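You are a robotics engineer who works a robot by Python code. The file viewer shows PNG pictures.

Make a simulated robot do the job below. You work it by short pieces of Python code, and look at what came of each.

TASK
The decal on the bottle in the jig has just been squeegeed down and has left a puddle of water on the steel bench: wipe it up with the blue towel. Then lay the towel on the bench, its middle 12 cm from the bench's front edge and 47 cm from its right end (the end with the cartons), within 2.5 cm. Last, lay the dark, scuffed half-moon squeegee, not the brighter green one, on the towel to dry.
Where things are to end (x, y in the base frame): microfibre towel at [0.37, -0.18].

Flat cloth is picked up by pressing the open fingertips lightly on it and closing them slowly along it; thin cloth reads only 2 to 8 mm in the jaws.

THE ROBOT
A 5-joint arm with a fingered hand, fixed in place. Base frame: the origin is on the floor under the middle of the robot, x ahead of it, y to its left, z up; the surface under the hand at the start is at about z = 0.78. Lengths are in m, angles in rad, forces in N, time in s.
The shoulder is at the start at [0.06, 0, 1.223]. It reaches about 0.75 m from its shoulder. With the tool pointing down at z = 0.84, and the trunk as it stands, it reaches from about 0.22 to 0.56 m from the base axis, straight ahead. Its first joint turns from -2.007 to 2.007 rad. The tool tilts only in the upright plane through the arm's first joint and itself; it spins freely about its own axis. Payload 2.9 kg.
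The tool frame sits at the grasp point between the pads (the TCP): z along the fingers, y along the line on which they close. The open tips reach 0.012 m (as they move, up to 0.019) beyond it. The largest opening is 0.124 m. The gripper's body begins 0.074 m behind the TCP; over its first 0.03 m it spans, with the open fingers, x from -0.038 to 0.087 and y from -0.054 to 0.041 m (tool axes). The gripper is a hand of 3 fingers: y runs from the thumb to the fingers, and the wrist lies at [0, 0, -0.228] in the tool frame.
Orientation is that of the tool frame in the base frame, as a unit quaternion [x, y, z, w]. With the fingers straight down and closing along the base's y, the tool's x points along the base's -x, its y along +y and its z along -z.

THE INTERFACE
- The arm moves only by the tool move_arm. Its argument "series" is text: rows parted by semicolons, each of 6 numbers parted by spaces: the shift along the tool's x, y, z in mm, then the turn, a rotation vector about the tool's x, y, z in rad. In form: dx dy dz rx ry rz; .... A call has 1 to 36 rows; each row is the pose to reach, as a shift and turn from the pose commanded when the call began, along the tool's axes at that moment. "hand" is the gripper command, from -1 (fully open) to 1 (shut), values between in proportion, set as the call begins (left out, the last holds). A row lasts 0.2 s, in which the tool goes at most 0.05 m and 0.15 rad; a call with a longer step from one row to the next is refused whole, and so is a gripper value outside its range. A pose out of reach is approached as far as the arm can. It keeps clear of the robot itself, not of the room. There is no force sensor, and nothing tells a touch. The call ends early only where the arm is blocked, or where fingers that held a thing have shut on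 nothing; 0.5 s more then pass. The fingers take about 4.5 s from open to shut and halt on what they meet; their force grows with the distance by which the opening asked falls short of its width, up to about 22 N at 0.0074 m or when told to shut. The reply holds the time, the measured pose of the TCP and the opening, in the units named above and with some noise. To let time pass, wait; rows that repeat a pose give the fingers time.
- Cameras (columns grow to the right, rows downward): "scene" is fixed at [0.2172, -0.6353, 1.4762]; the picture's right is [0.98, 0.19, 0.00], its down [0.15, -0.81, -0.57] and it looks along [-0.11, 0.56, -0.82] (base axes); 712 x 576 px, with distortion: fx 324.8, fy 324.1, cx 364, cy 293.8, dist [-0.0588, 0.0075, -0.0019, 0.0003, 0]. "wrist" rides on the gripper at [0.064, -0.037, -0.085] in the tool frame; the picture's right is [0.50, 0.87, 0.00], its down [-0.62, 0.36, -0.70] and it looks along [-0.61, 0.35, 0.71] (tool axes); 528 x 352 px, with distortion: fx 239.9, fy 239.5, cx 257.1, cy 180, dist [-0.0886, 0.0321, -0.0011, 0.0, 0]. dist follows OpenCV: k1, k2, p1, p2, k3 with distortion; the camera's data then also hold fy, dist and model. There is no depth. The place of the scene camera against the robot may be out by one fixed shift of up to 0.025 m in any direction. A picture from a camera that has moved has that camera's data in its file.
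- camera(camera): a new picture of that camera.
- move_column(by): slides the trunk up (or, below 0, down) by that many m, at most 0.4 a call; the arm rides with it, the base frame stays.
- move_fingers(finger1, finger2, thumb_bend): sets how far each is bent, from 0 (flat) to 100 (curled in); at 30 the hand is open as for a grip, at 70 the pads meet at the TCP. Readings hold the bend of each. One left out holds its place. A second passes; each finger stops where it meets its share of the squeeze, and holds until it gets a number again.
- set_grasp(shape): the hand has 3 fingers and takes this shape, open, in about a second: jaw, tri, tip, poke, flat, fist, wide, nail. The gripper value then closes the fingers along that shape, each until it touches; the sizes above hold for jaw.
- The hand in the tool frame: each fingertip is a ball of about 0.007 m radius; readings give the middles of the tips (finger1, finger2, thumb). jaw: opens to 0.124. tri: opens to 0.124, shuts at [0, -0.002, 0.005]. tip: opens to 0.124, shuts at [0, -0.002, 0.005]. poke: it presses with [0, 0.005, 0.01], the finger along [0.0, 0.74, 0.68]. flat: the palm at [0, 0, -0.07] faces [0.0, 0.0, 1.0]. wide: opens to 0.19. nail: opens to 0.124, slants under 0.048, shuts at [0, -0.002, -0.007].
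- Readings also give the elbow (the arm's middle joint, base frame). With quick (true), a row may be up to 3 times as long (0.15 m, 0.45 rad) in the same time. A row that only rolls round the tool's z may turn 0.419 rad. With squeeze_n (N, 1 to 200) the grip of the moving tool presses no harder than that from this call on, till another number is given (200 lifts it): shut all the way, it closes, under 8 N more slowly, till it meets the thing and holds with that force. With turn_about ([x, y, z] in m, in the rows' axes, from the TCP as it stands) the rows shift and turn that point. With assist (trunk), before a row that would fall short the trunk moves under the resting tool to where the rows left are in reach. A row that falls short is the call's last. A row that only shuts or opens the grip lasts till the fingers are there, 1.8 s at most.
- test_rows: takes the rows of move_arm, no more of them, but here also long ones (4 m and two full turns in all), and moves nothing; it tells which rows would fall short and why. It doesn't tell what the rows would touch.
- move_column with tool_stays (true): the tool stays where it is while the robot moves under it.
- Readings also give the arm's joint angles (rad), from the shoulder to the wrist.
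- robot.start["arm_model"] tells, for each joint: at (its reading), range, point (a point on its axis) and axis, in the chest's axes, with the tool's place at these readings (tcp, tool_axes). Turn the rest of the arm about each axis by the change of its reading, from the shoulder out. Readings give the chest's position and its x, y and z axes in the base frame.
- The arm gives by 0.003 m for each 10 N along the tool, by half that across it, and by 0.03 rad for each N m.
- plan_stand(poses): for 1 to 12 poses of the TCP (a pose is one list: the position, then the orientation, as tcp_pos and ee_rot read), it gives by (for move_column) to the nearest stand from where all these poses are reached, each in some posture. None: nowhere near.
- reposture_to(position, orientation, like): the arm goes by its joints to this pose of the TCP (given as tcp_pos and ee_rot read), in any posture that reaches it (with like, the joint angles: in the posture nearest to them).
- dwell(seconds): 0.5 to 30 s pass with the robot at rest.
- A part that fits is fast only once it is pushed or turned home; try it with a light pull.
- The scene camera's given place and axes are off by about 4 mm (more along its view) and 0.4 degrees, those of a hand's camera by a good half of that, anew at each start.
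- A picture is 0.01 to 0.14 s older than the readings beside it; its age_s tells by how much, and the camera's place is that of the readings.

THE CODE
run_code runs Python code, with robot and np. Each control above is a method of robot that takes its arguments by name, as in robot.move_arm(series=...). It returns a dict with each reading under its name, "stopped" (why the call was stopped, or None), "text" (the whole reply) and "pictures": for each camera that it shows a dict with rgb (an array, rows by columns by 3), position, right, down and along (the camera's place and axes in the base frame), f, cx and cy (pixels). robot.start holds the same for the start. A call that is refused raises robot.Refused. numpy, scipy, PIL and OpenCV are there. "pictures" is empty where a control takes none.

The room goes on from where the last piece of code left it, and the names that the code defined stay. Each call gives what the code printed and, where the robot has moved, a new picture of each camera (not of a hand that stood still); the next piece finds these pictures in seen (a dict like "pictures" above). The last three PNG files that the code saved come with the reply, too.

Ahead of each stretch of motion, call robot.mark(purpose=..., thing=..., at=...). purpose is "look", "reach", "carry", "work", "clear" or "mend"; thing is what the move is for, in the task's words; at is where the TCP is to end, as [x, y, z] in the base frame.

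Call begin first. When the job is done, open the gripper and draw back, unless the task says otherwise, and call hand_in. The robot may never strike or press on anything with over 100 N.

Request:
begin()

```text
The code runs in /workdir/runs/start0.
clock: 0.0
tcp_pos: [0.3363, -0.1876, 1.095]
ee_rot: [0.0, 1.0, 0.0, 0.0]
opening: 0.1238
shape: jaw
bend: [30.0, 30.0, 30.0]
fingertips: [[0.0592, 0.034, 0.005], [-0.0587, 0.0343, 0.0049], [-0.0001, -0.0687, 0.0047]]
joint angles: [0.597, 0.457, 0.0, 1.965, 0.0, 0.717, -2.166]
elbow: [0.1919, -0.0909, 1.4713]
trunk travel left (down, up): [-0.764, 0.226]
chest position: [0.0004, 0.0009, 1.2233]
chest axes: [[1.0, -0.0002, -0.0003], [0.0002, 1.0, -0.0003], [0.0003, 0.0003, 1.0]]
at 0 s; pictures: scene, wrist
```

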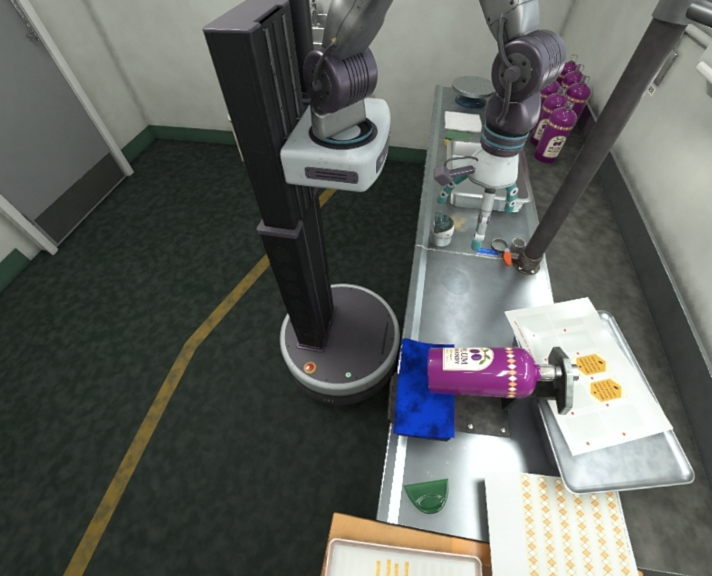

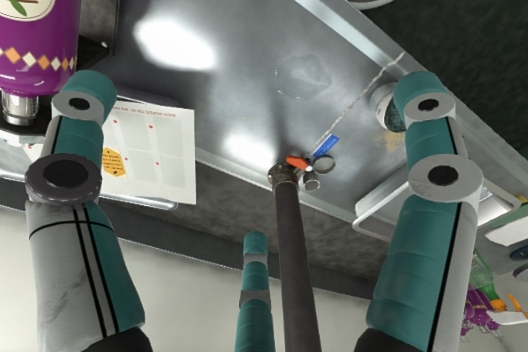

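```python
import cv2, json
from PIL import Image
s=robot.start
for k,v in s.items():
    if k!='pictures': print(k, v)
for c,p in s['pictures'].items():
    print(c,{k:v for k,v in p.items() if k!='rgb'})
def up(p,box,sc,name):
    im=Image.fromarray(p['rgb']).crop(box)
    im=im.resize((int(im.width*sc),int(im.height*sc)),Image.LANCZOS); im.save(name)
sp=s['pictures']['scene']; wp=s['pictures']['wrist']
up(sp,(360,300,600,576),4,'a.png')
up(sp,(390,150,590,350),5,'b.png')
up(wp,(0,0,528,352),2.5,'c.png')
```

```text
stopped None
text clock: 0.0
tcp_pos: [0.3363, -0.1876, 1.095]
ee_rot: [0.0, 1.0, 0.0, 0.0]
opening: 0.1238
shape: jaw
bend: [30.0, 30.0, 30.0]
fingertips: [[0.0592, 0.034, 0.005], [-0.0587, 0.0343, 0.0049], [-0.0001, -0.0687, 0.0047]]
joint angles: [0.597, 0.457, 0.0, 1.965, 0.0, 0.717, -2.166]
elbow: [0.1919, -0.0909, 1.4713]
trunk travel left (down, up): [-0.764, 0.226]
chest position: [0.0004, 0.0009, 1.2233]
chest axes: [[1.0, -0.0002, -0.0003], [0.0002, 1.0, -0.0003], [0.0003, 0.0003, 1.0]]
clock 0.0
tcp_pos [0.3363, -0.1876, 1.095]
ee_rot [0.0, 1.0, 0.0, 0.0]
opening 0.1238
shape jaw
bend [30.0, 30.0, 30.0]
fingertips [[0.0592, 0.034, 0.005], [-0.0587, 0.0343, 0.0049], [-0.0001, -0.0687, 0.0047]]
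joint angles [0.597, 0.457, 0.0, 1.965, 0.0, 0.717, -2.166]
elbow [0.1919, -0.0909, 1.4713]
trunk travel left (down, up) [-0.764, 0.226]
chest position [0.0004, 0.0009, 1.2233]
chest axes [[1.0, -0.0002, -0.0003], [0.0002, 1.0, -0.0003], [0.0003, 0.0003, 1.0]]
arm_model {'at': [0.59603, 0.45745, 0.0, 1.96594, 0.0, 0.7182, -2.16648], 'range': [[-1.95477, 1.95477], [-0.31416, 2.70526], [0.0, 0.0], [0.03491, 2.56563], [0.0, 0.0], [-2.00713, 2.00713], [-3.00197, 3.00197]], 'point': [[0.0597, -0.0004, -0.0999], [0.0597, -0.0004, 0.0001], [0.0919, -0.0223, 0.0792], [0.1915, -0.0899, 0.2492], [0.2514, -0.1306, 0.2163], [0.3352, -0.1874, 0.1005], [0.3352, -0.1873, 0.0305]], 'axis': [[0.0003, 0.0003, -1.0], [0.5614, 0.8276, 0.0004], [0.0, 0.0, 0.0], [0.5614, 0.8276, 0.0004], [0.0, 0.0, 0.0], [0.5614, 0.8276, 0.0004], [0.0003, 0.0003, -1.0]], 'slides': [False, False, False, False, False, False, False], 'tcp': [0.3353, -0.1873, -0.1276], 'tool_axes': [[-1.0, 0.0003, -0.0003], [0.0003, 1.0, 0.0003], [0.0003, 0.0003, -1.0]]}
scene {'position': array([ 0.2172, -0.6353,  1.4762]), 'right': array([0.9822, 0.1876, 0.    ]), 'down': array([ 0.1539, -0.8057, -0.572 ]), 'along': array([-0.1073,  0.5619, -0.8202]), 'f': 324.8, 'cx': 364.0, 'cy': 293.8, 'fy': 324.1, 'dist': array([-0.0588,  0.0075, -0.0019,  0.0003,  0.    ]), 'model': 'radial', 'age_s': 0.073}
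wrist {'position': array([ 0.2715, -0.2247,  1.1791]), 'right': array([-4.978e-01,  8.673e-01, -6.000e-04]), 'down': array([0.618 , 0.3551, 0.7015]), 'along': array([ 0.6086,  0.3489, -0.7127]), 'f': 239.9, 'cx': 257.1, 'cy': 180.0, 'fy': 239.5, 'dist': array([-0.0886,  0.0321, -0.0011,  0.    ,  0.    ]), 'model': 'radial', 'age_s': 0.034}
at 0 s; pictures: a.png, b.png, c.png
```

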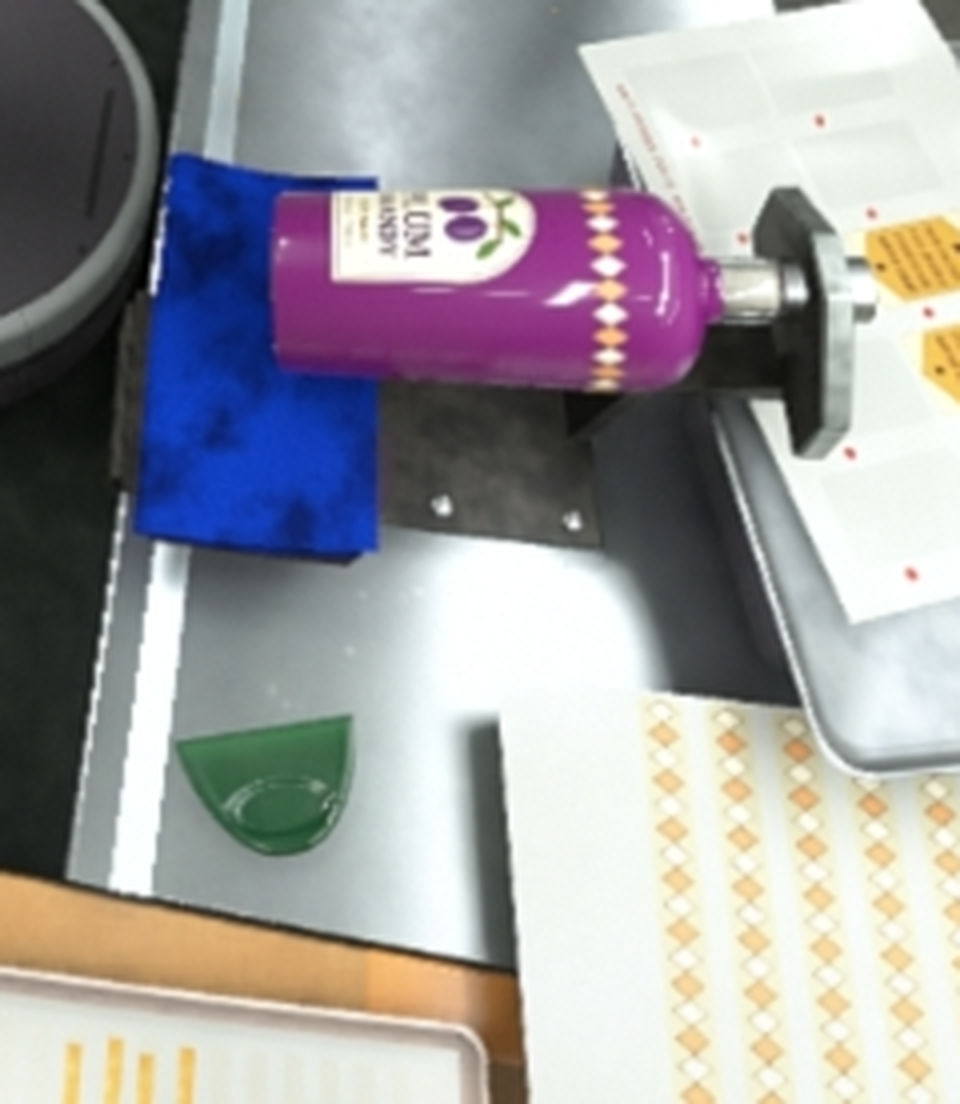

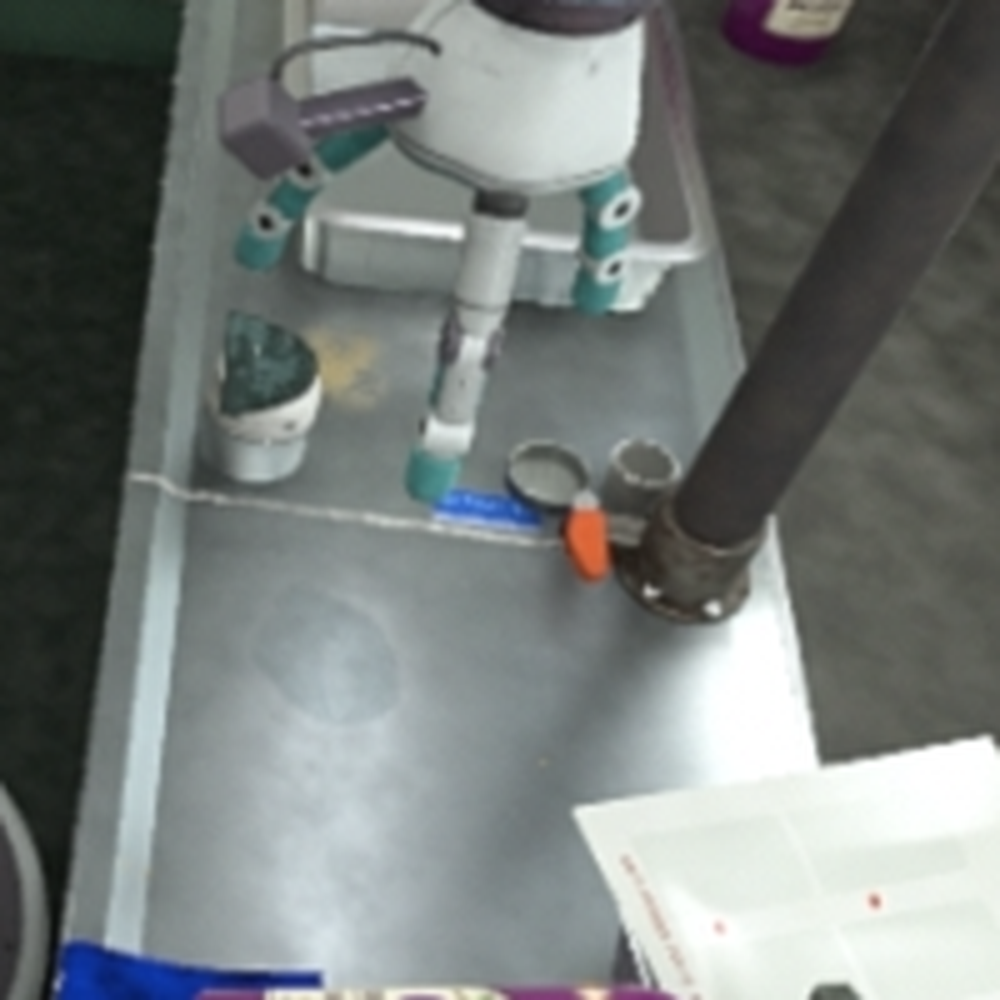

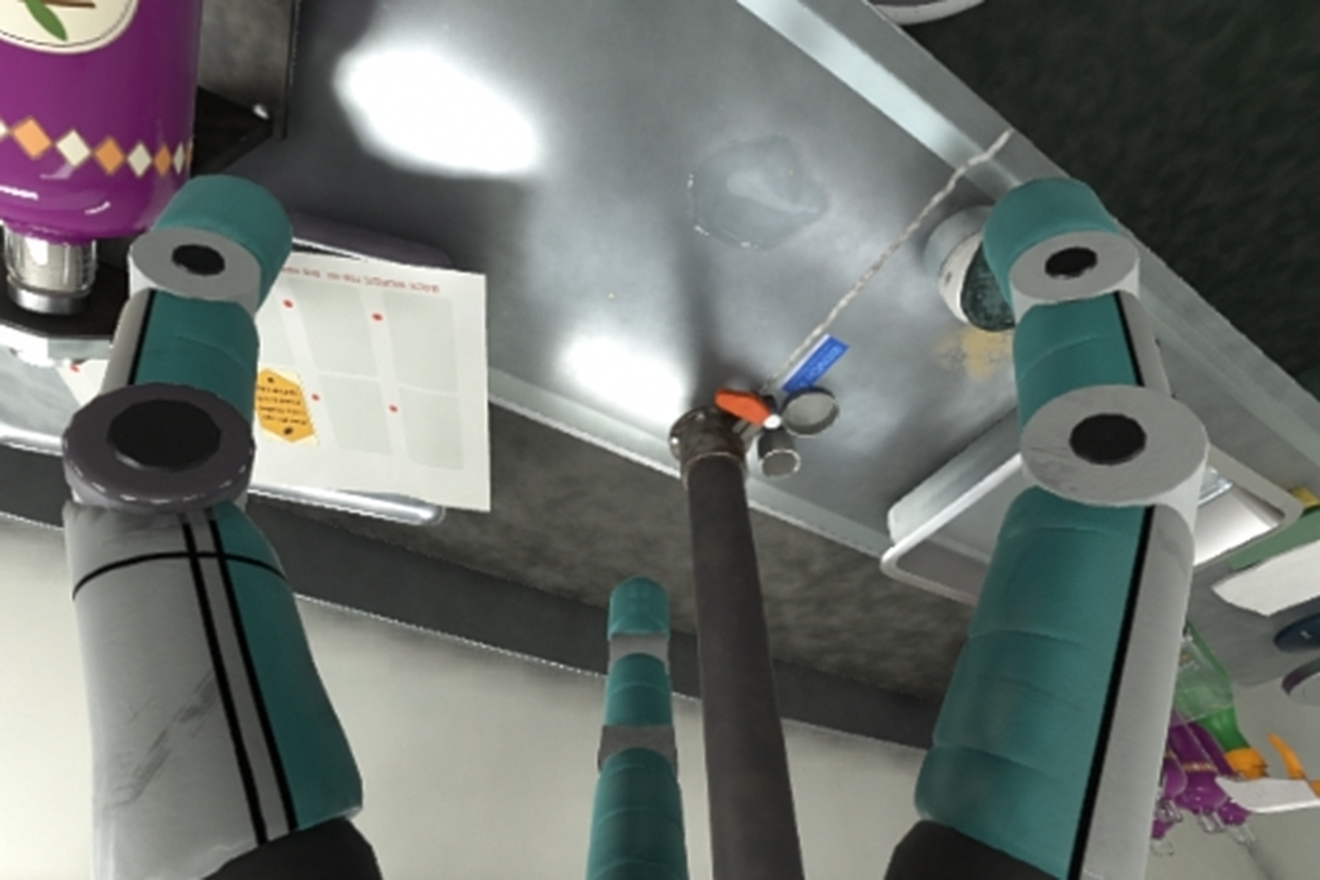

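```python
from scipy.spatial.transform import Rotation as Rot
def Kmat(p): return np.array([[p['f'],0,p['cx']],[0,p.get('fy',p['f']),p['cy']],[0,0,1.]])
def ray(p,u,v):
    n=cv2.undistortPointsIter(np.array([[[u,v]]],float),Kmat(p),np.array(p['dist'],float),None,None,(3,100,1e-9))[0,0]
    d=n[0]*np.array(p['right'])+n[1]*np.array(p['down'])+np.array(p['along'])
    return np.array(p['position'],float),d/np.linalg.norm(d)
def onz(p,u,v,z):
    o,d=ray(p,u,v); return o+d*(z-o[2])/d[2]
def proj(p,X):
    X=np.atleast_2d(np.array(X,float))-np.array(p['position'])
    C=np.stack([X@np.array(p['right']),X@np.array(p['down']),X@np.array(p['along'])],1)
    uv,_=cv2.projectPoints(C,np.zeros(3),np.zeros(3),Kmat(p),np.array(p['dist'],float))
    return uv[:,0]
def tri(*obs):
    A=np.zeros((3,3));b=np.zeros(3);rs=[]
    for p,u,v in obs:
        o,d=ray(p,u,v);M=np.eye(3)-np.outer(d,d);A+=M;b+=M@o;rs.append((o,M))
    X=np.linalg.solve(A,b)
    return X,[float(np.linalg.norm(M@(X-o))) for o,M in rs]
np.set_printoptions(precision=4,suppress=True)
def grid(p,box,sc,name,step=10,pts=None):
    im=Image.fromarray(p['rgb']).crop(box)
    im=np.array(im.resize((int(im.width*sc),int(im.height*sc)),Image.BICUBIC)).copy()
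    x0,y0,x1,y1=box
    for x in range((x0//step+1)*step,x1,step):
        X=int((x-x0+.5)*sc); cv2.line(im,(X,0),(X,8),(255,255,0),1); cv2.putText(im,str(x),(X-12,20),0,.38,(255,255,0),1)
        for y in range((y0//step+1)*step,y1,step):
            Y=int((y-y0+.5)*sc); cv2.circle(im,(X,Y),1,(255,255,0),-1)
    for y in range((y0//step+1)*step,y1,step):
        Y=int((y-y0+.5)*sc); cv2.line(im,(0,Y),(8,Y),(255,255,0),1); cv2.putText(im,str(y),(10,Y+4),0,.38,(255,255,0),1)
    if pts is not None:
        for u,v in proj(p,pts):
            cv2.circle(im,(int((u-x0+.5)*sc),int((v-y0+.5)*sc)),3,(255,0,0),1)
    Image.fromarray(im).save(name)
def avg(cam,n=6):
    ps=[robot.camera(camera=cam)['pictures'][cam] for i in range(n)]
    p=dict(ps[-1]); p['rgb']=np.mean([q['rgb'] for q in ps],0).round().astype(np.uint8)
    for k in ['position','right','down','along']: p[k]=np.mean([q[k] for q in ps],0)
    return p
sp=avg('scene'); wp=avg('wrist')
sp0,wp0=sp,wp
grid(sp,(410,195,550,310),8,'a.png')
grid(wp,(260,40,420,200),7,'b.png')
grid(sp,(380,325,520,455),8,'c.png')
print(robot.camera(camera='scene')['text'])
```

```text
taken
at 0 s; pictures: a.png, b.png, c.png
```

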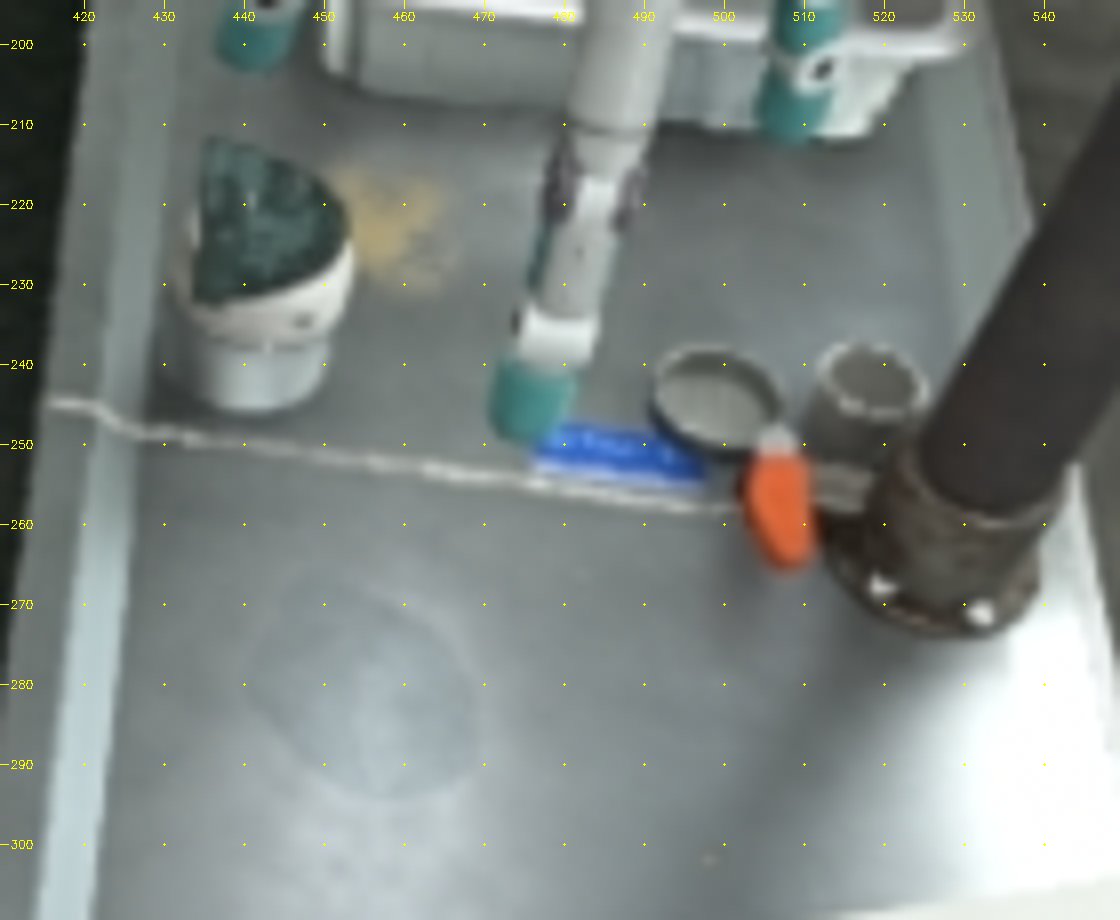

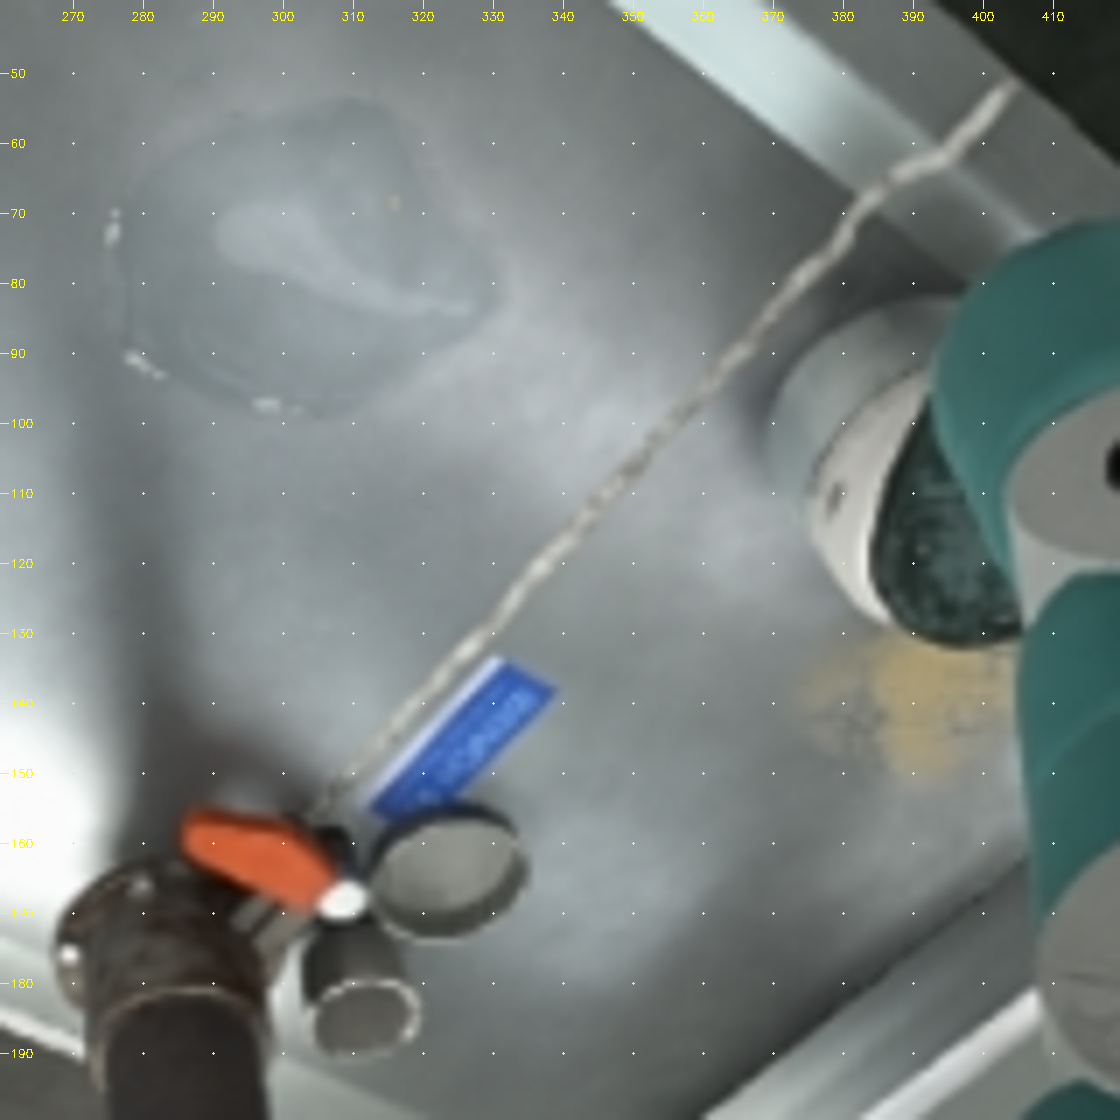

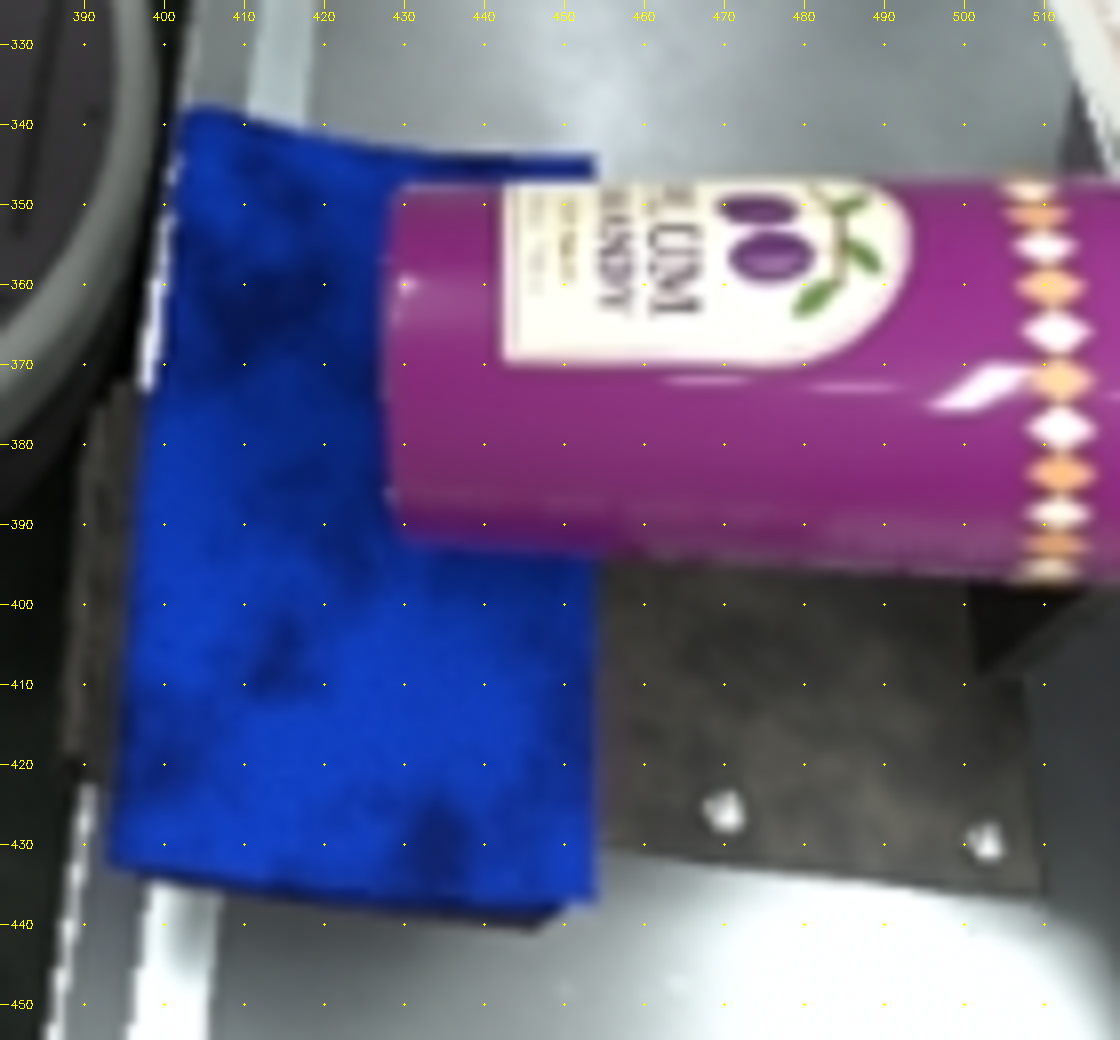

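```python
def tipsW(r):
    R=Rot.from_quat(r['ee_rot']).as_matrix(); return np.array(r['tcp_pos'])+np.array(r['fingertips'])@R.T
T=tipsW(s); print(T, proj(sp,T), proj(wp,T))
pairs={'speck':((498,301.9),(244,117.8)),'weldend':((416,244.8),(403.5,52)),'bluecorner':((476.2,253),(330.5,133.3)),'lid':((499,243.5),(323.7,164.7)),'tube':((518.5,241.8),(312,185)),'cupmark':((447.4,234.5),(379,110.5)),'bolt':((532,270.8),(269.5,176)),'bolt2':((519.6,267.8),(280,166)),'papercorner':((504.5,311),(194.2,109))}
for k,(a,b) in pairs.items():
    print(k,tri((sp,*a),(wp,*b)), onz(sp,*a,.78), onz(wp,*b,.78))
grid(sp,(425,150,535,260),9,'a.png',pts=T)
grid(wp,(0,0,260,220),4.5,'b.png')
grid(sp,(490,280,700,500),5,'c.png')
```

```text
[[ 0.2771 -0.1536  1.09  ]
 [ 0.395  -0.1533  1.0901]
 [ 0.3364 -0.2563  1.0903]] [[446.8473 206.1947]
 [513.2738 214.8929]
 [481.374  252.4607]] [[405.3651  94.9712]
 [257.83   237.1511]
 [107.1276  96.0187]]
speck (array([ 0.4636, -0.14  ,  0.811 ]), [0.0026770405710850476, 0.0026770405710850233]) [ 0.4723 -0.1187  0.78  ] [ 0.4829 -0.1318  0.78  ]
weldend (array([0.2472, 0.017 , 0.8034]), [0.005631758431764801, 0.005631758431764823]) [0.2428 0.0423 0.78  ] [0.2514 0.0298 0.78  ]
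bluecorner (array([0.4068, 0.0008, 0.8258]), [0.002771142467152234, 0.0027711424671523974]) [0.4173 0.0435 0.78  ] [0.4276 0.0319 0.78  ]
lid (array([0.4586, 0.0228, 0.8491]), [3.608875116762411e-05, 3.608875116748311e-05]) [0.4851 0.0953 0.78  ] [0.4978 0.0747 0.78  ]
tube (array([0.51  , 0.0367, 0.8514]), [0.00046975148333375504, 0.0004697514833340954]) [0.544  0.1141 0.78  ] [0.5614 0.093  0.78  ]
cupmark (array([0.3213, 0.0053, 0.8732]), [0.004685995118277356, 0.004685995118277435]) [0.3319 0.1029 0.78  ] [0.3427 0.0766 0.78  ]
bolt (array([ 0.5487, -0.037 ,  0.8275]), [0.000591763722451203, 0.0005917637224511674]) [0.5724 0.0062 0.78  ] [ 0.5869 -0.0111  0.78  ]
bolt2 (array([ 0.5169, -0.0325,  0.8266]), [5.214840858696093e-05, 5.214840858703063e-05]) [0.5383 0.0106 0.78  ] [ 0.5494 -0.0071  0.78  ]
papercorner (array([ 0.4455, -0.221 ,  0.8892]), [0.0003275205441469676, 0.00032752054414701985]) [ 0.4876 -0.1442  0.78  ] [ 0.5116 -0.2195  0.78  ]
at 0 s; pictures: a.png, b.png, c.png
```

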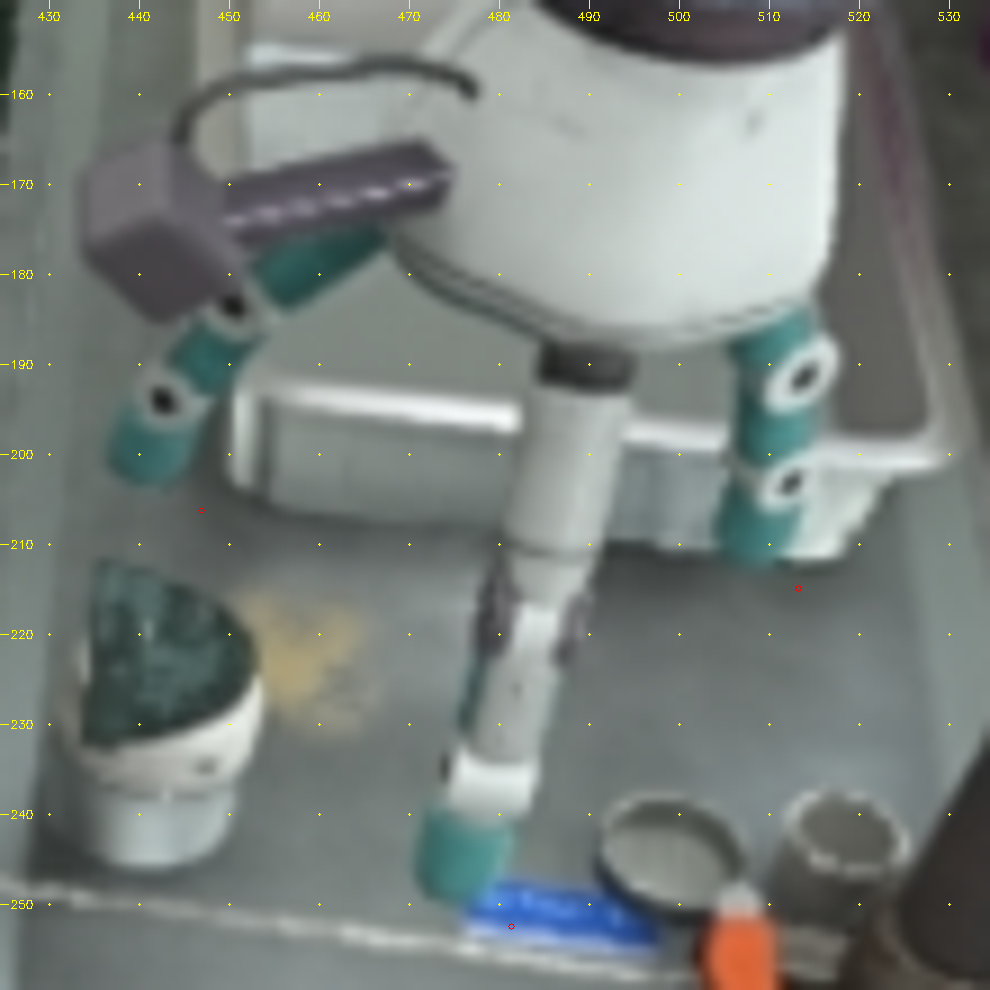

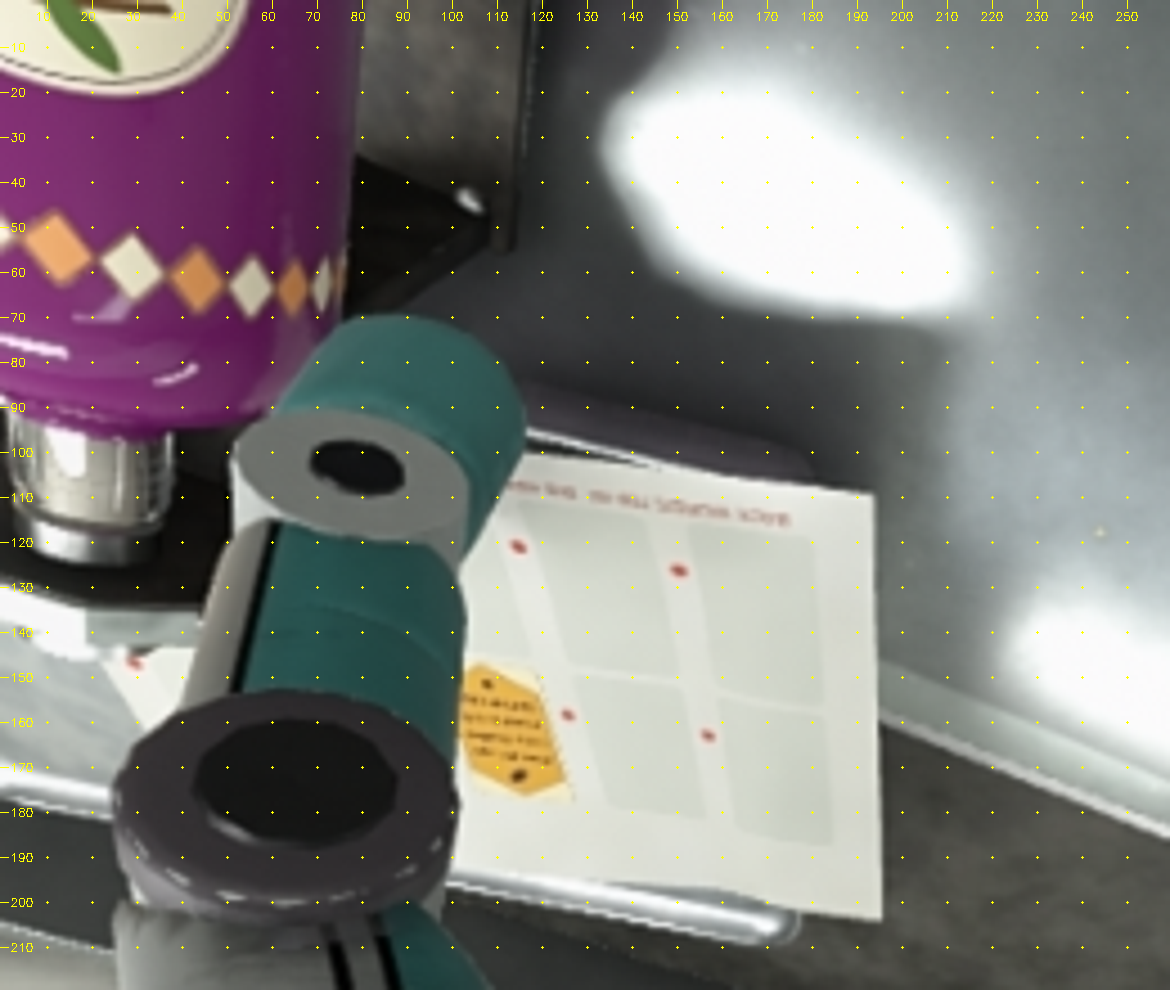

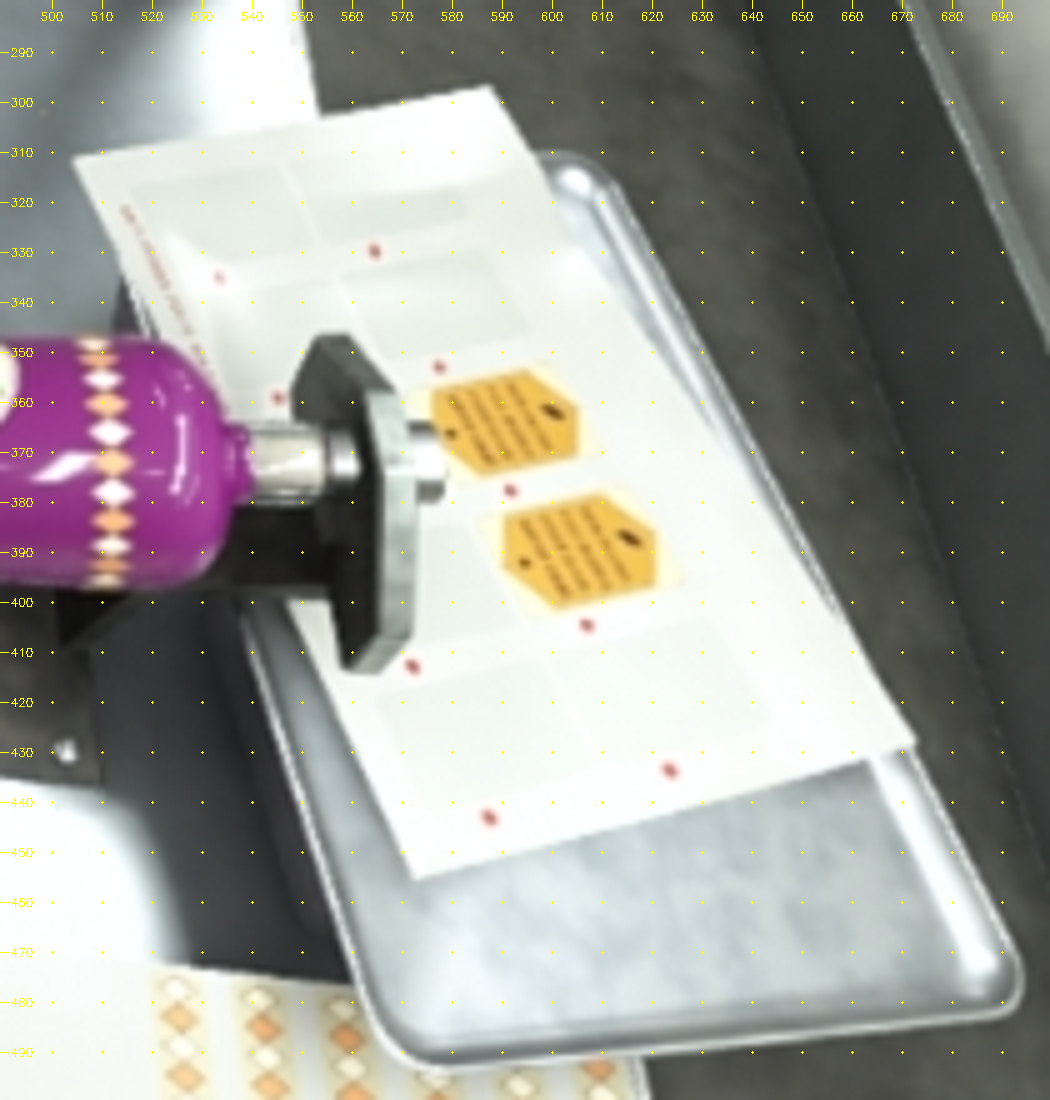

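```python
from scipy.optimize import least_squares
pairs.update({'pc2':((587.7,296.6),(195.5,203.7)),'r1':((533.4,335),(150.4,126.2)),'r2':((564.5,329.8),(156.8,163)),'r3':((545.3,359.2),(114.8,121)),'r4':((577.4,353),(125.7,158.4)),'bee':((600.2,362),(114.8,171.8)),'bee2':((579.8,366.3),(107.8,151.5))})
tipobs=np.array([[441,199.3],[508,208.3],[475.6,245.6]])
def adj(p,x):
    q=dict(p); R=Rot.from_rotvec(x[3:6]).as_matrix()
    q['position']=np.array(p['position'])+x[:3]
    for k in['right','down','along']: q[k]=R@np.array(p[k])
    return q
keys=list(pairs)
def res(x):
    a=adj(sp0,x[:6]); b=adj(wp0,x[6:12]); r=[x[:3]/.015,x[3:6]/.007,x[6:9]/.0025,x[9:12]/.004]
    r.append((proj(a,T)-tipobs).ravel()/.8)
    for k in keys:
        u,v=pairs[k]; X,_=tri((a,*u),(b,*v))
        r+= [(proj(a,X)[0]-u)/.5,(proj(b,X)[0]-v)/.5]
        if k=='speck': r.append([(X[2]-.78)/.005])
    return np.concatenate(r)
o=least_squares(res,np.zeros(12),x_scale=.01); print(o.x,o.cost); xs=o.x[:6]
S=adj(sp0,xs); W0=adj(wp0,o.x[6:])
print(proj(S,T)-tipobs)
for k,(a,b) in pairs.items(): print(k,tri((S,*a),(W0,*b)))
for n,uv in {'tFL':(402,337.5),'tFR':(453.7,344),'tNR':(454,437),'tNL':(392.8,432.5),'tNRlow':(446.5,441),'plate':(509.5,436.8),'edge':(391,422),'edge2':(377,519),'end':(488,543)}.items():
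    print(n,[onz(S,*uv,z)[:2] for z in(.78,.79,.80,.81)])
for uv in [(441,278),(450,268),(460,270),(467,276),(469.5,285),(466,292),(457,294.5),(448,290)]: print(onz(S,*uv,.78))
for uv in [(310,53.5),(290,57),(276,72),(279,91),(305,99),(331,82),(322,68)]: print(onz(W0,*uv,.78))
```

```text
[ 0.0086 -0.0091 -0.007   0.0027 -0.0002 -0.0048  0.0019  0.0005 -0.0011
 -0.0021 -0.0003  0.0013] 6.911951380385916
[[ 0.5161  0.6336]
 [-0.2459 -0.0039]
 [ 0.1147 -0.5034]]
speck (array([ 0.4812, -0.1333,  0.7835]), [0.0010465537678936976, 0.0010465537678937995])
weldend (array([0.2539, 0.025 , 0.7852]), [0.0004780639265331029, 0.00047806392653304444])
bluecorner (array([0.4283, 0.0306, 0.7799]), [0.00042457770885420904, 0.00042457770885425425])
lid (array([0.4859, 0.0566, 0.8032]), [0.0005068642460005678, 0.0005068642460008682])
tube (array([0.5398, 0.0676, 0.8102]), [0.00019859140229451023, 0.00019859140229444786])
cupmark (array([0.3356, 0.0398, 0.8269]), [0.00015355984322486122, 0.000153559843224761])
bolt (array([ 0.5747, -0.0204,  0.795 ]), [0.0009221793550041474, 0.0009221793550041597])
bolt2 (array([ 0.5421, -0.0141,  0.7918]), [0.000156781604921756, 0.00015678160492165773])
papercorner (array([ 0.4605, -0.2203,  0.8691]), [0.0009953804598261777, 0.0009953804598262779])
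pc2 (array([ 0.6551, -0.1476,  0.8718]), [0.0006795974824664355, 0.0006795974824663186])
r1 (array([ 0.5198, -0.2693,  0.868 ]), [4.516135173913652e-06, 4.516135174082398e-06])
r2 (array([ 0.5905, -0.2429,  0.866 ]), [0.0003483039864304003, 0.0003483039864302753])
r3 (array([ 0.5399, -0.3205,  0.865 ]), [1.451166924763853e-05, 1.4511669247653046e-05])
r4 (array([ 0.6103, -0.2938,  0.8634]), [0.00012849597131630233, 0.00012849597131641403])
bee (array([ 0.6546, -0.3069,  0.8634]), [4.535843407816904e-05, 4.5358434078319786e-05])
bee2 (array([ 0.6098, -0.3238,  0.8636]), [8.649504593041089e-05, 8.649504593028877e-05])
tFL [array([ 0.2498, -0.2775]), array([ 0.2494, -0.2828]), array([ 0.2491, -0.2881]), array([ 0.2487, -0.2934])]
tFR [array([ 0.3717, -0.2727]), array([ 0.3696, -0.2781]), array([ 0.3675, -0.2835]), array([ 0.3654, -0.2889])]
tNR [array([ 0.3797, -0.4821]), array([ 0.3774, -0.4844]), array([ 0.3752, -0.4868]), array([ 0.373 , -0.4891])]
tNL [array([ 0.2575, -0.4948]), array([ 0.257, -0.497]), array([ 0.2565, -0.4992]), array([ 0.2561, -0.5013])]
tNRlow [array([ 0.3651, -0.4923]), array([ 0.3631, -0.4945]), array([ 0.3611, -0.4967]), array([ 0.3591, -0.4989])]
plate [array([ 0.491 , -0.4631]), array([ 0.4872, -0.4657]), array([ 0.4833, -0.4683]), array([ 0.4795, -0.471 ])]
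edge [array([ 0.251, -0.475]), array([ 0.2506, -0.4775]), array([ 0.2503, -0.4799]), array([ 0.2499, -0.4824])]
edge2 [array([ 0.2504, -0.6478]), array([ 0.2501, -0.6477]), array([ 0.2497, -0.6477]), array([ 0.2493, -0.6476])]
end [array([ 0.4462, -0.6509]), array([ 0.443 , -0.6508]), array([ 0.4398, -0.6507]), array([ 0.4366, -0.6506])]
[ 0.3322 -0.08    0.78  ]
[ 0.3551 -0.0402  0.78  ]
[ 0.3825 -0.0423  0.78  ]
[ 0.4017 -0.06    0.78  ]
[ 0.4084 -0.0898  0.78  ]
[ 0.3993 -0.1147  0.78  ]
[ 0.3761 -0.1271  0.78  ]
[ 0.3523 -0.1169  0.78  ]
[ 0.332  -0.0965  0.78  ]
[ 0.3523 -0.1203  0.78  ]
[ 0.3832 -0.1265  0.78  ]
[ 0.408  -0.1044  0.78  ]
[ 0.397  -0.0568  0.78  ]
[ 0.3499 -0.0377  0.78  ]
[ 0.3398 -0.0659  0.78  ]
at 0 s; pictures: none, as the robot has not moved
```

```python
# bottle cylinder from silhouettes
sil=[(S,432,347.3),(S,470,347),(S,515,346.7),(S,432,392.5),(S,470,394.7),(S,515,397.5),(W0,79.5,5),(W0,78.3,35),(W0,76.5,62)]
def rb(x):
    y,z,r,ay,az=x; a=np.array([1,ay,az]); a/=np.linalg.norm(a); out=[]
    for p,u,v in sil:
        o_,d=ray(p,u,v); n=np.cross(a,d); n/=np.linalg.norm(n); out.append(abs((o_-np.array([.4,y,z]))@n)-r)
    return out+[az*.005]
ob=least_squares(rb,[-.42,.95,.04,0,0]); print(ob.x,ob.fun)
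zb=ob.x[1]
print('base',onz(S,427.3,368,zb),onz(S,428,360,zb+.04),onz(S,429,348,zb+.02),onz(S,429,391,zb-.01),'neck',onz(S,546,372.5,zb),tri((S,546,372.5),(W0,20,103)))
def ortho(p,z,xr,yr,sc,name=None,marks=()):
    xs_=np.arange(xr[0],xr[1],1/sc); ys_=np.arange(yr[1],yr[0],-1/sc)
    X,Y=np.meshgrid(xs_,ys_); P=np.stack([X.ravel(),Y.ravel(),np.full(X.size,z)],1)
    D=P-p['position']; c=np.stack([D@p['right'],D@p['down'],D@p['along']],1)
    a=c[:,0]/c[:,2]; b=c[:,1]/c[:,2]; r2=a*a+b*b; k1,k2,p1,p2,_=p['dist']; f=1+k1*r2+k2*r2*r2
    u=(a*f+2*p1*a*b+p2*(r2+2*a*a))*p['f']+p['cx']; v=(b*f+p1*(r2+2*b*b)+2*p2*a*b)*p['fy']+p['cy']
    u[c[:,2]<=0]=-10
    im=cv2.remap(p['rgb'],u.reshape(X.shape).astype(np.float32),v.reshape(X.shape).astype(np.float32),cv2.INTER_CUBIC)
    if name:
        for x in np.arange(np.ceil(xr[0]/.05)*.05,xr[1],.05):
            cv2.putText(im,'%.2f'%x,(int((x-xr[0])*sc)-14,14),0,.42,(255,255,0),1)
            for y in np.arange(np.ceil(yr[0]/.05)*.05,yr[1],.05):
                cv2.drawMarker(im,(int(round((x-xr[0])*sc)),int(round((yr[1]-y)*sc))),(255,255,0),0,7)
                cv2.putText(im,'%.2f'%y,(0,int((yr[1]-y)*sc)+4),0,.42,(255,255,0),1)
        for m in marks: cv2.circle(im,(int((m[0]-xr[0])*sc),int((yr[1]-m[1])*sc)),5,(255,0,0),1)
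        Image.fromarray(im).save(name)
    return im
ortho(S,.78,(.18,.65),(-.7,.2),1300,'a.png')
ortho(S,.80,(.2,.5),(-.56,-.22),3000,'b.png')
g=dict(sp); g['rgb']=(255*(sp['rgb']/255.)**.55).astype(np.uint8)
grid(g,(380,400,470,460),12,'c.png')
```

```text
[-0.3942  0.9244  0.0421  0.0634  0.2059] [-0.0014  0.      0.0013 -0.0014 -0.0003  0.0017 -0.0006  0.0002  0.0005
  0.001 ]
base [ 0.2963 -0.4067  0.9244] [ 0.2912 -0.4097  0.9644] [ 0.2938 -0.3771  0.9444] [ 0.3038 -0.4444  0.9144] neck [ 0.5071 -0.3787  0.9244] (array([ 0.4957, -0.3898,  0.9482]), [0.0008295119705721088, 0.0008295119705721678])
at 0 s; pictures: a.png, b.png, c.png
```

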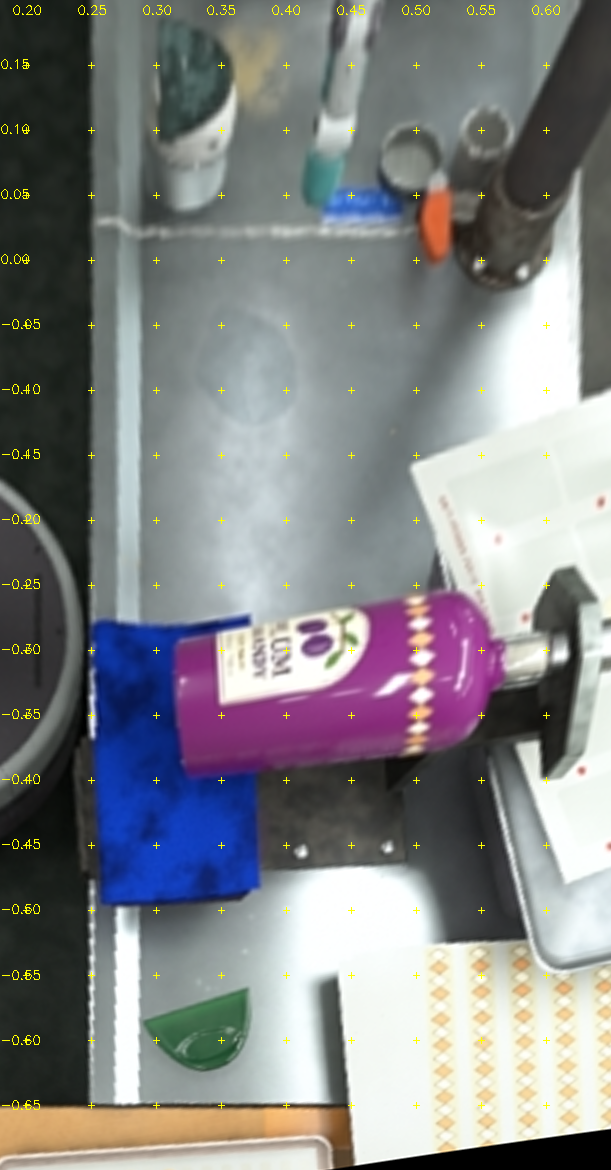

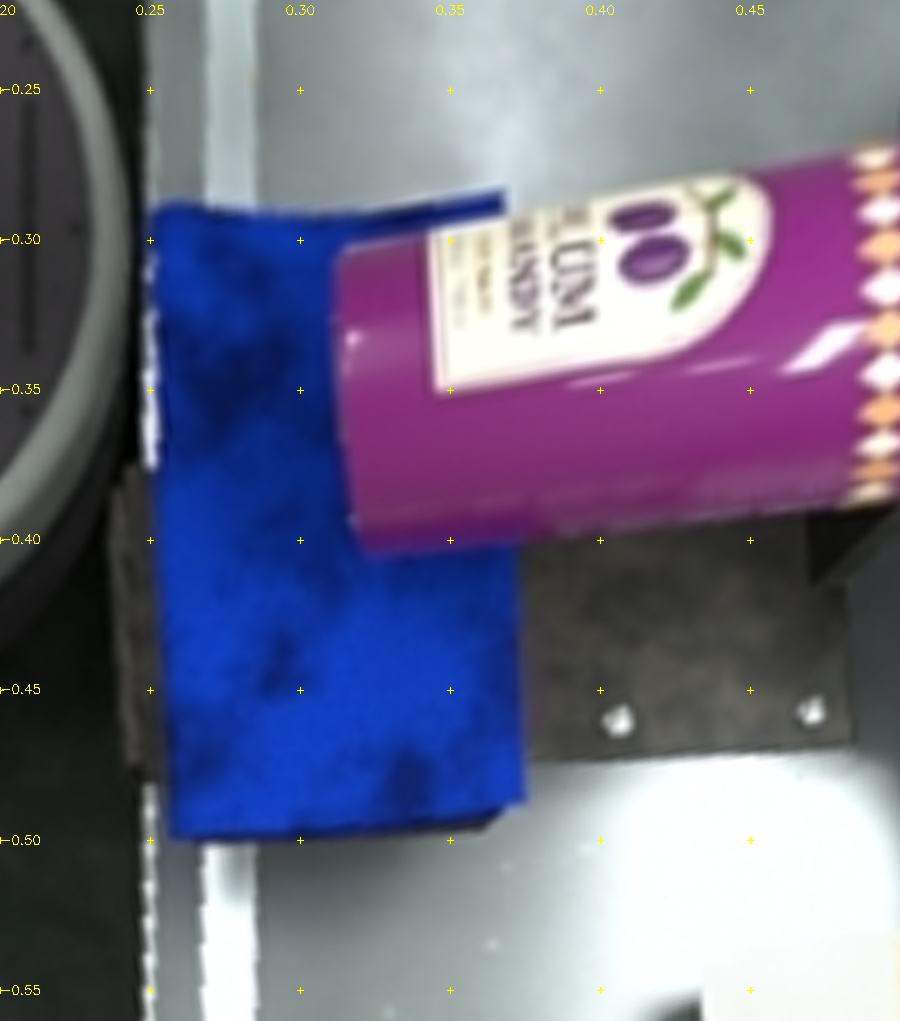

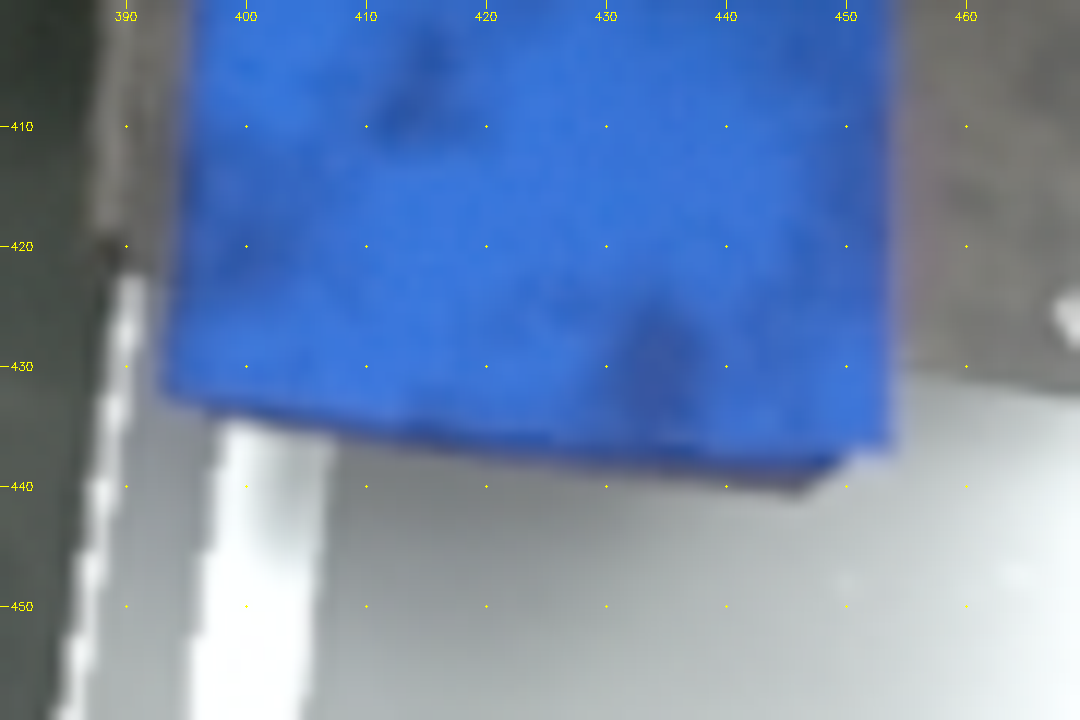

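```python
R0=Rot.from_quat([0,1,0,0])
J1=np.array([0.0601,0.0005])
def ori(q):
    x,y,z,tilt,yaw=q
    a=np.arctan2(y-J1[1],x-J1[0]); ax=np.array([np.sin(a),-np.cos(a),0])  # +tilt: fingers point outward
    return Rot.from_rotvec(ax*tilt)*Rot.from_rotvec([0,0,yaw])*R0
cur=np.array([0.3363,-0.1876,1.095,0,0.])
def rows_of(Q):
    Rc=ori(cur); out=[]
    for q in Q:
        d=Rc.inv().apply(np.array(q[:3])-cur[:3])*1000; rv=(Rc.inv()*ori(q)).as_rotvec()
        out.append('%.2f %.2f %.2f %.4f %.4f %.4f'%(*d,*rv))
    return '; '.join(out)
from scipy.interpolate import PchipInterpolator
def path(wps,step=.03,n=None,ease=True):
    P=np.array([cur]+[np.array(w,float) for w in wps])
    d=np.diff(P,axis=0); L=np.maximum(np.linalg.norm(d[:,:3],axis=1),np.linalg.norm(d[:,3:],axis=1)/3)+1e-6
    t=np.r_[0,np.cumsum(L)]; f=PchipInterpolator(t,P)
    if n is None: n=max(2,int(np.ceil(t[-1]/step*(1.3 if ease else 1))))
    u=np.arange(1,n+1)/n
    if ease: u=.5*u+.5*(1-np.cos(np.pi*u))/2
    return f(u*t[-1])
def run(Q,**kw):
    global cur,last
    r=robot.move_arm(series=rows_of(Q),**kw); last=r
    cur=np.array(Q[-1],float)
    print('stopped',r['stopped'],'t',r['clock'],'cmd',cur,'tcp',r['tcp_pos'],'err',np.array(r['tcp_pos'])-cur[:3],'rot err',(Rot.from_quat(r['ee_rot'])*ori(cur).inv()).as_rotvec(),'open',r['opening'],'bend',r['bend'],'\n tips',r['fingertips'],'j',r['joint angles'])
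    if r['stopped']: print(r['text'])
    return r
def test(Q): print(robot.test_rows(series=rows_of(Q))['text'])
test([[.315,-.265,.90,0,0],[.31,-.315,.79,.1,0],[.37,-.1,.79,0,0],[.42,0,.79,0,0],[.325,.065,.84,0,0]])
robot.mark(purpose='reach',thing='blue towel',at=[.31,-.315,.80])
r=run(path([[.315,-.262,.91,0,0]],n=10),hand=-0.15)
W1=avg('wrist'); S1=adj(avg('scene'),xs)
grid(W1,(0,0,528,352),2.5,'a.png',step=20)
grid(S1,(370,230,570,450),5,'b.png',pts=tipsW(r))
```

```text
every row is in reach
fingertips at the last pose, as now bent (base frame): [[0.265, 0.1, 0.836], [0.383, 0.1, 0.836], [0.324, -0.003, 0.836]]
stopped None t 2.5 cmd [ 0.315 -0.262  0.91   0.     0.   ] tcp [0.3139, -0.2622, 0.9109] err [-0.0011 -0.0002  0.0009] rot err [0. 0. 0.] open 0.071 bend [47.0, 47.0, 47.0] 
 tips [[0.0359, 0.0212, 0.0044], [-0.0366, 0.0213, 0.0056], [-0.0008, -0.0424, 0.005]] j [0.801, 1.03, 0.0, 1.824, 0.0, 0.29, -2.372]
at 3 s; pictures: scene, wrist, a.png, b.png
```

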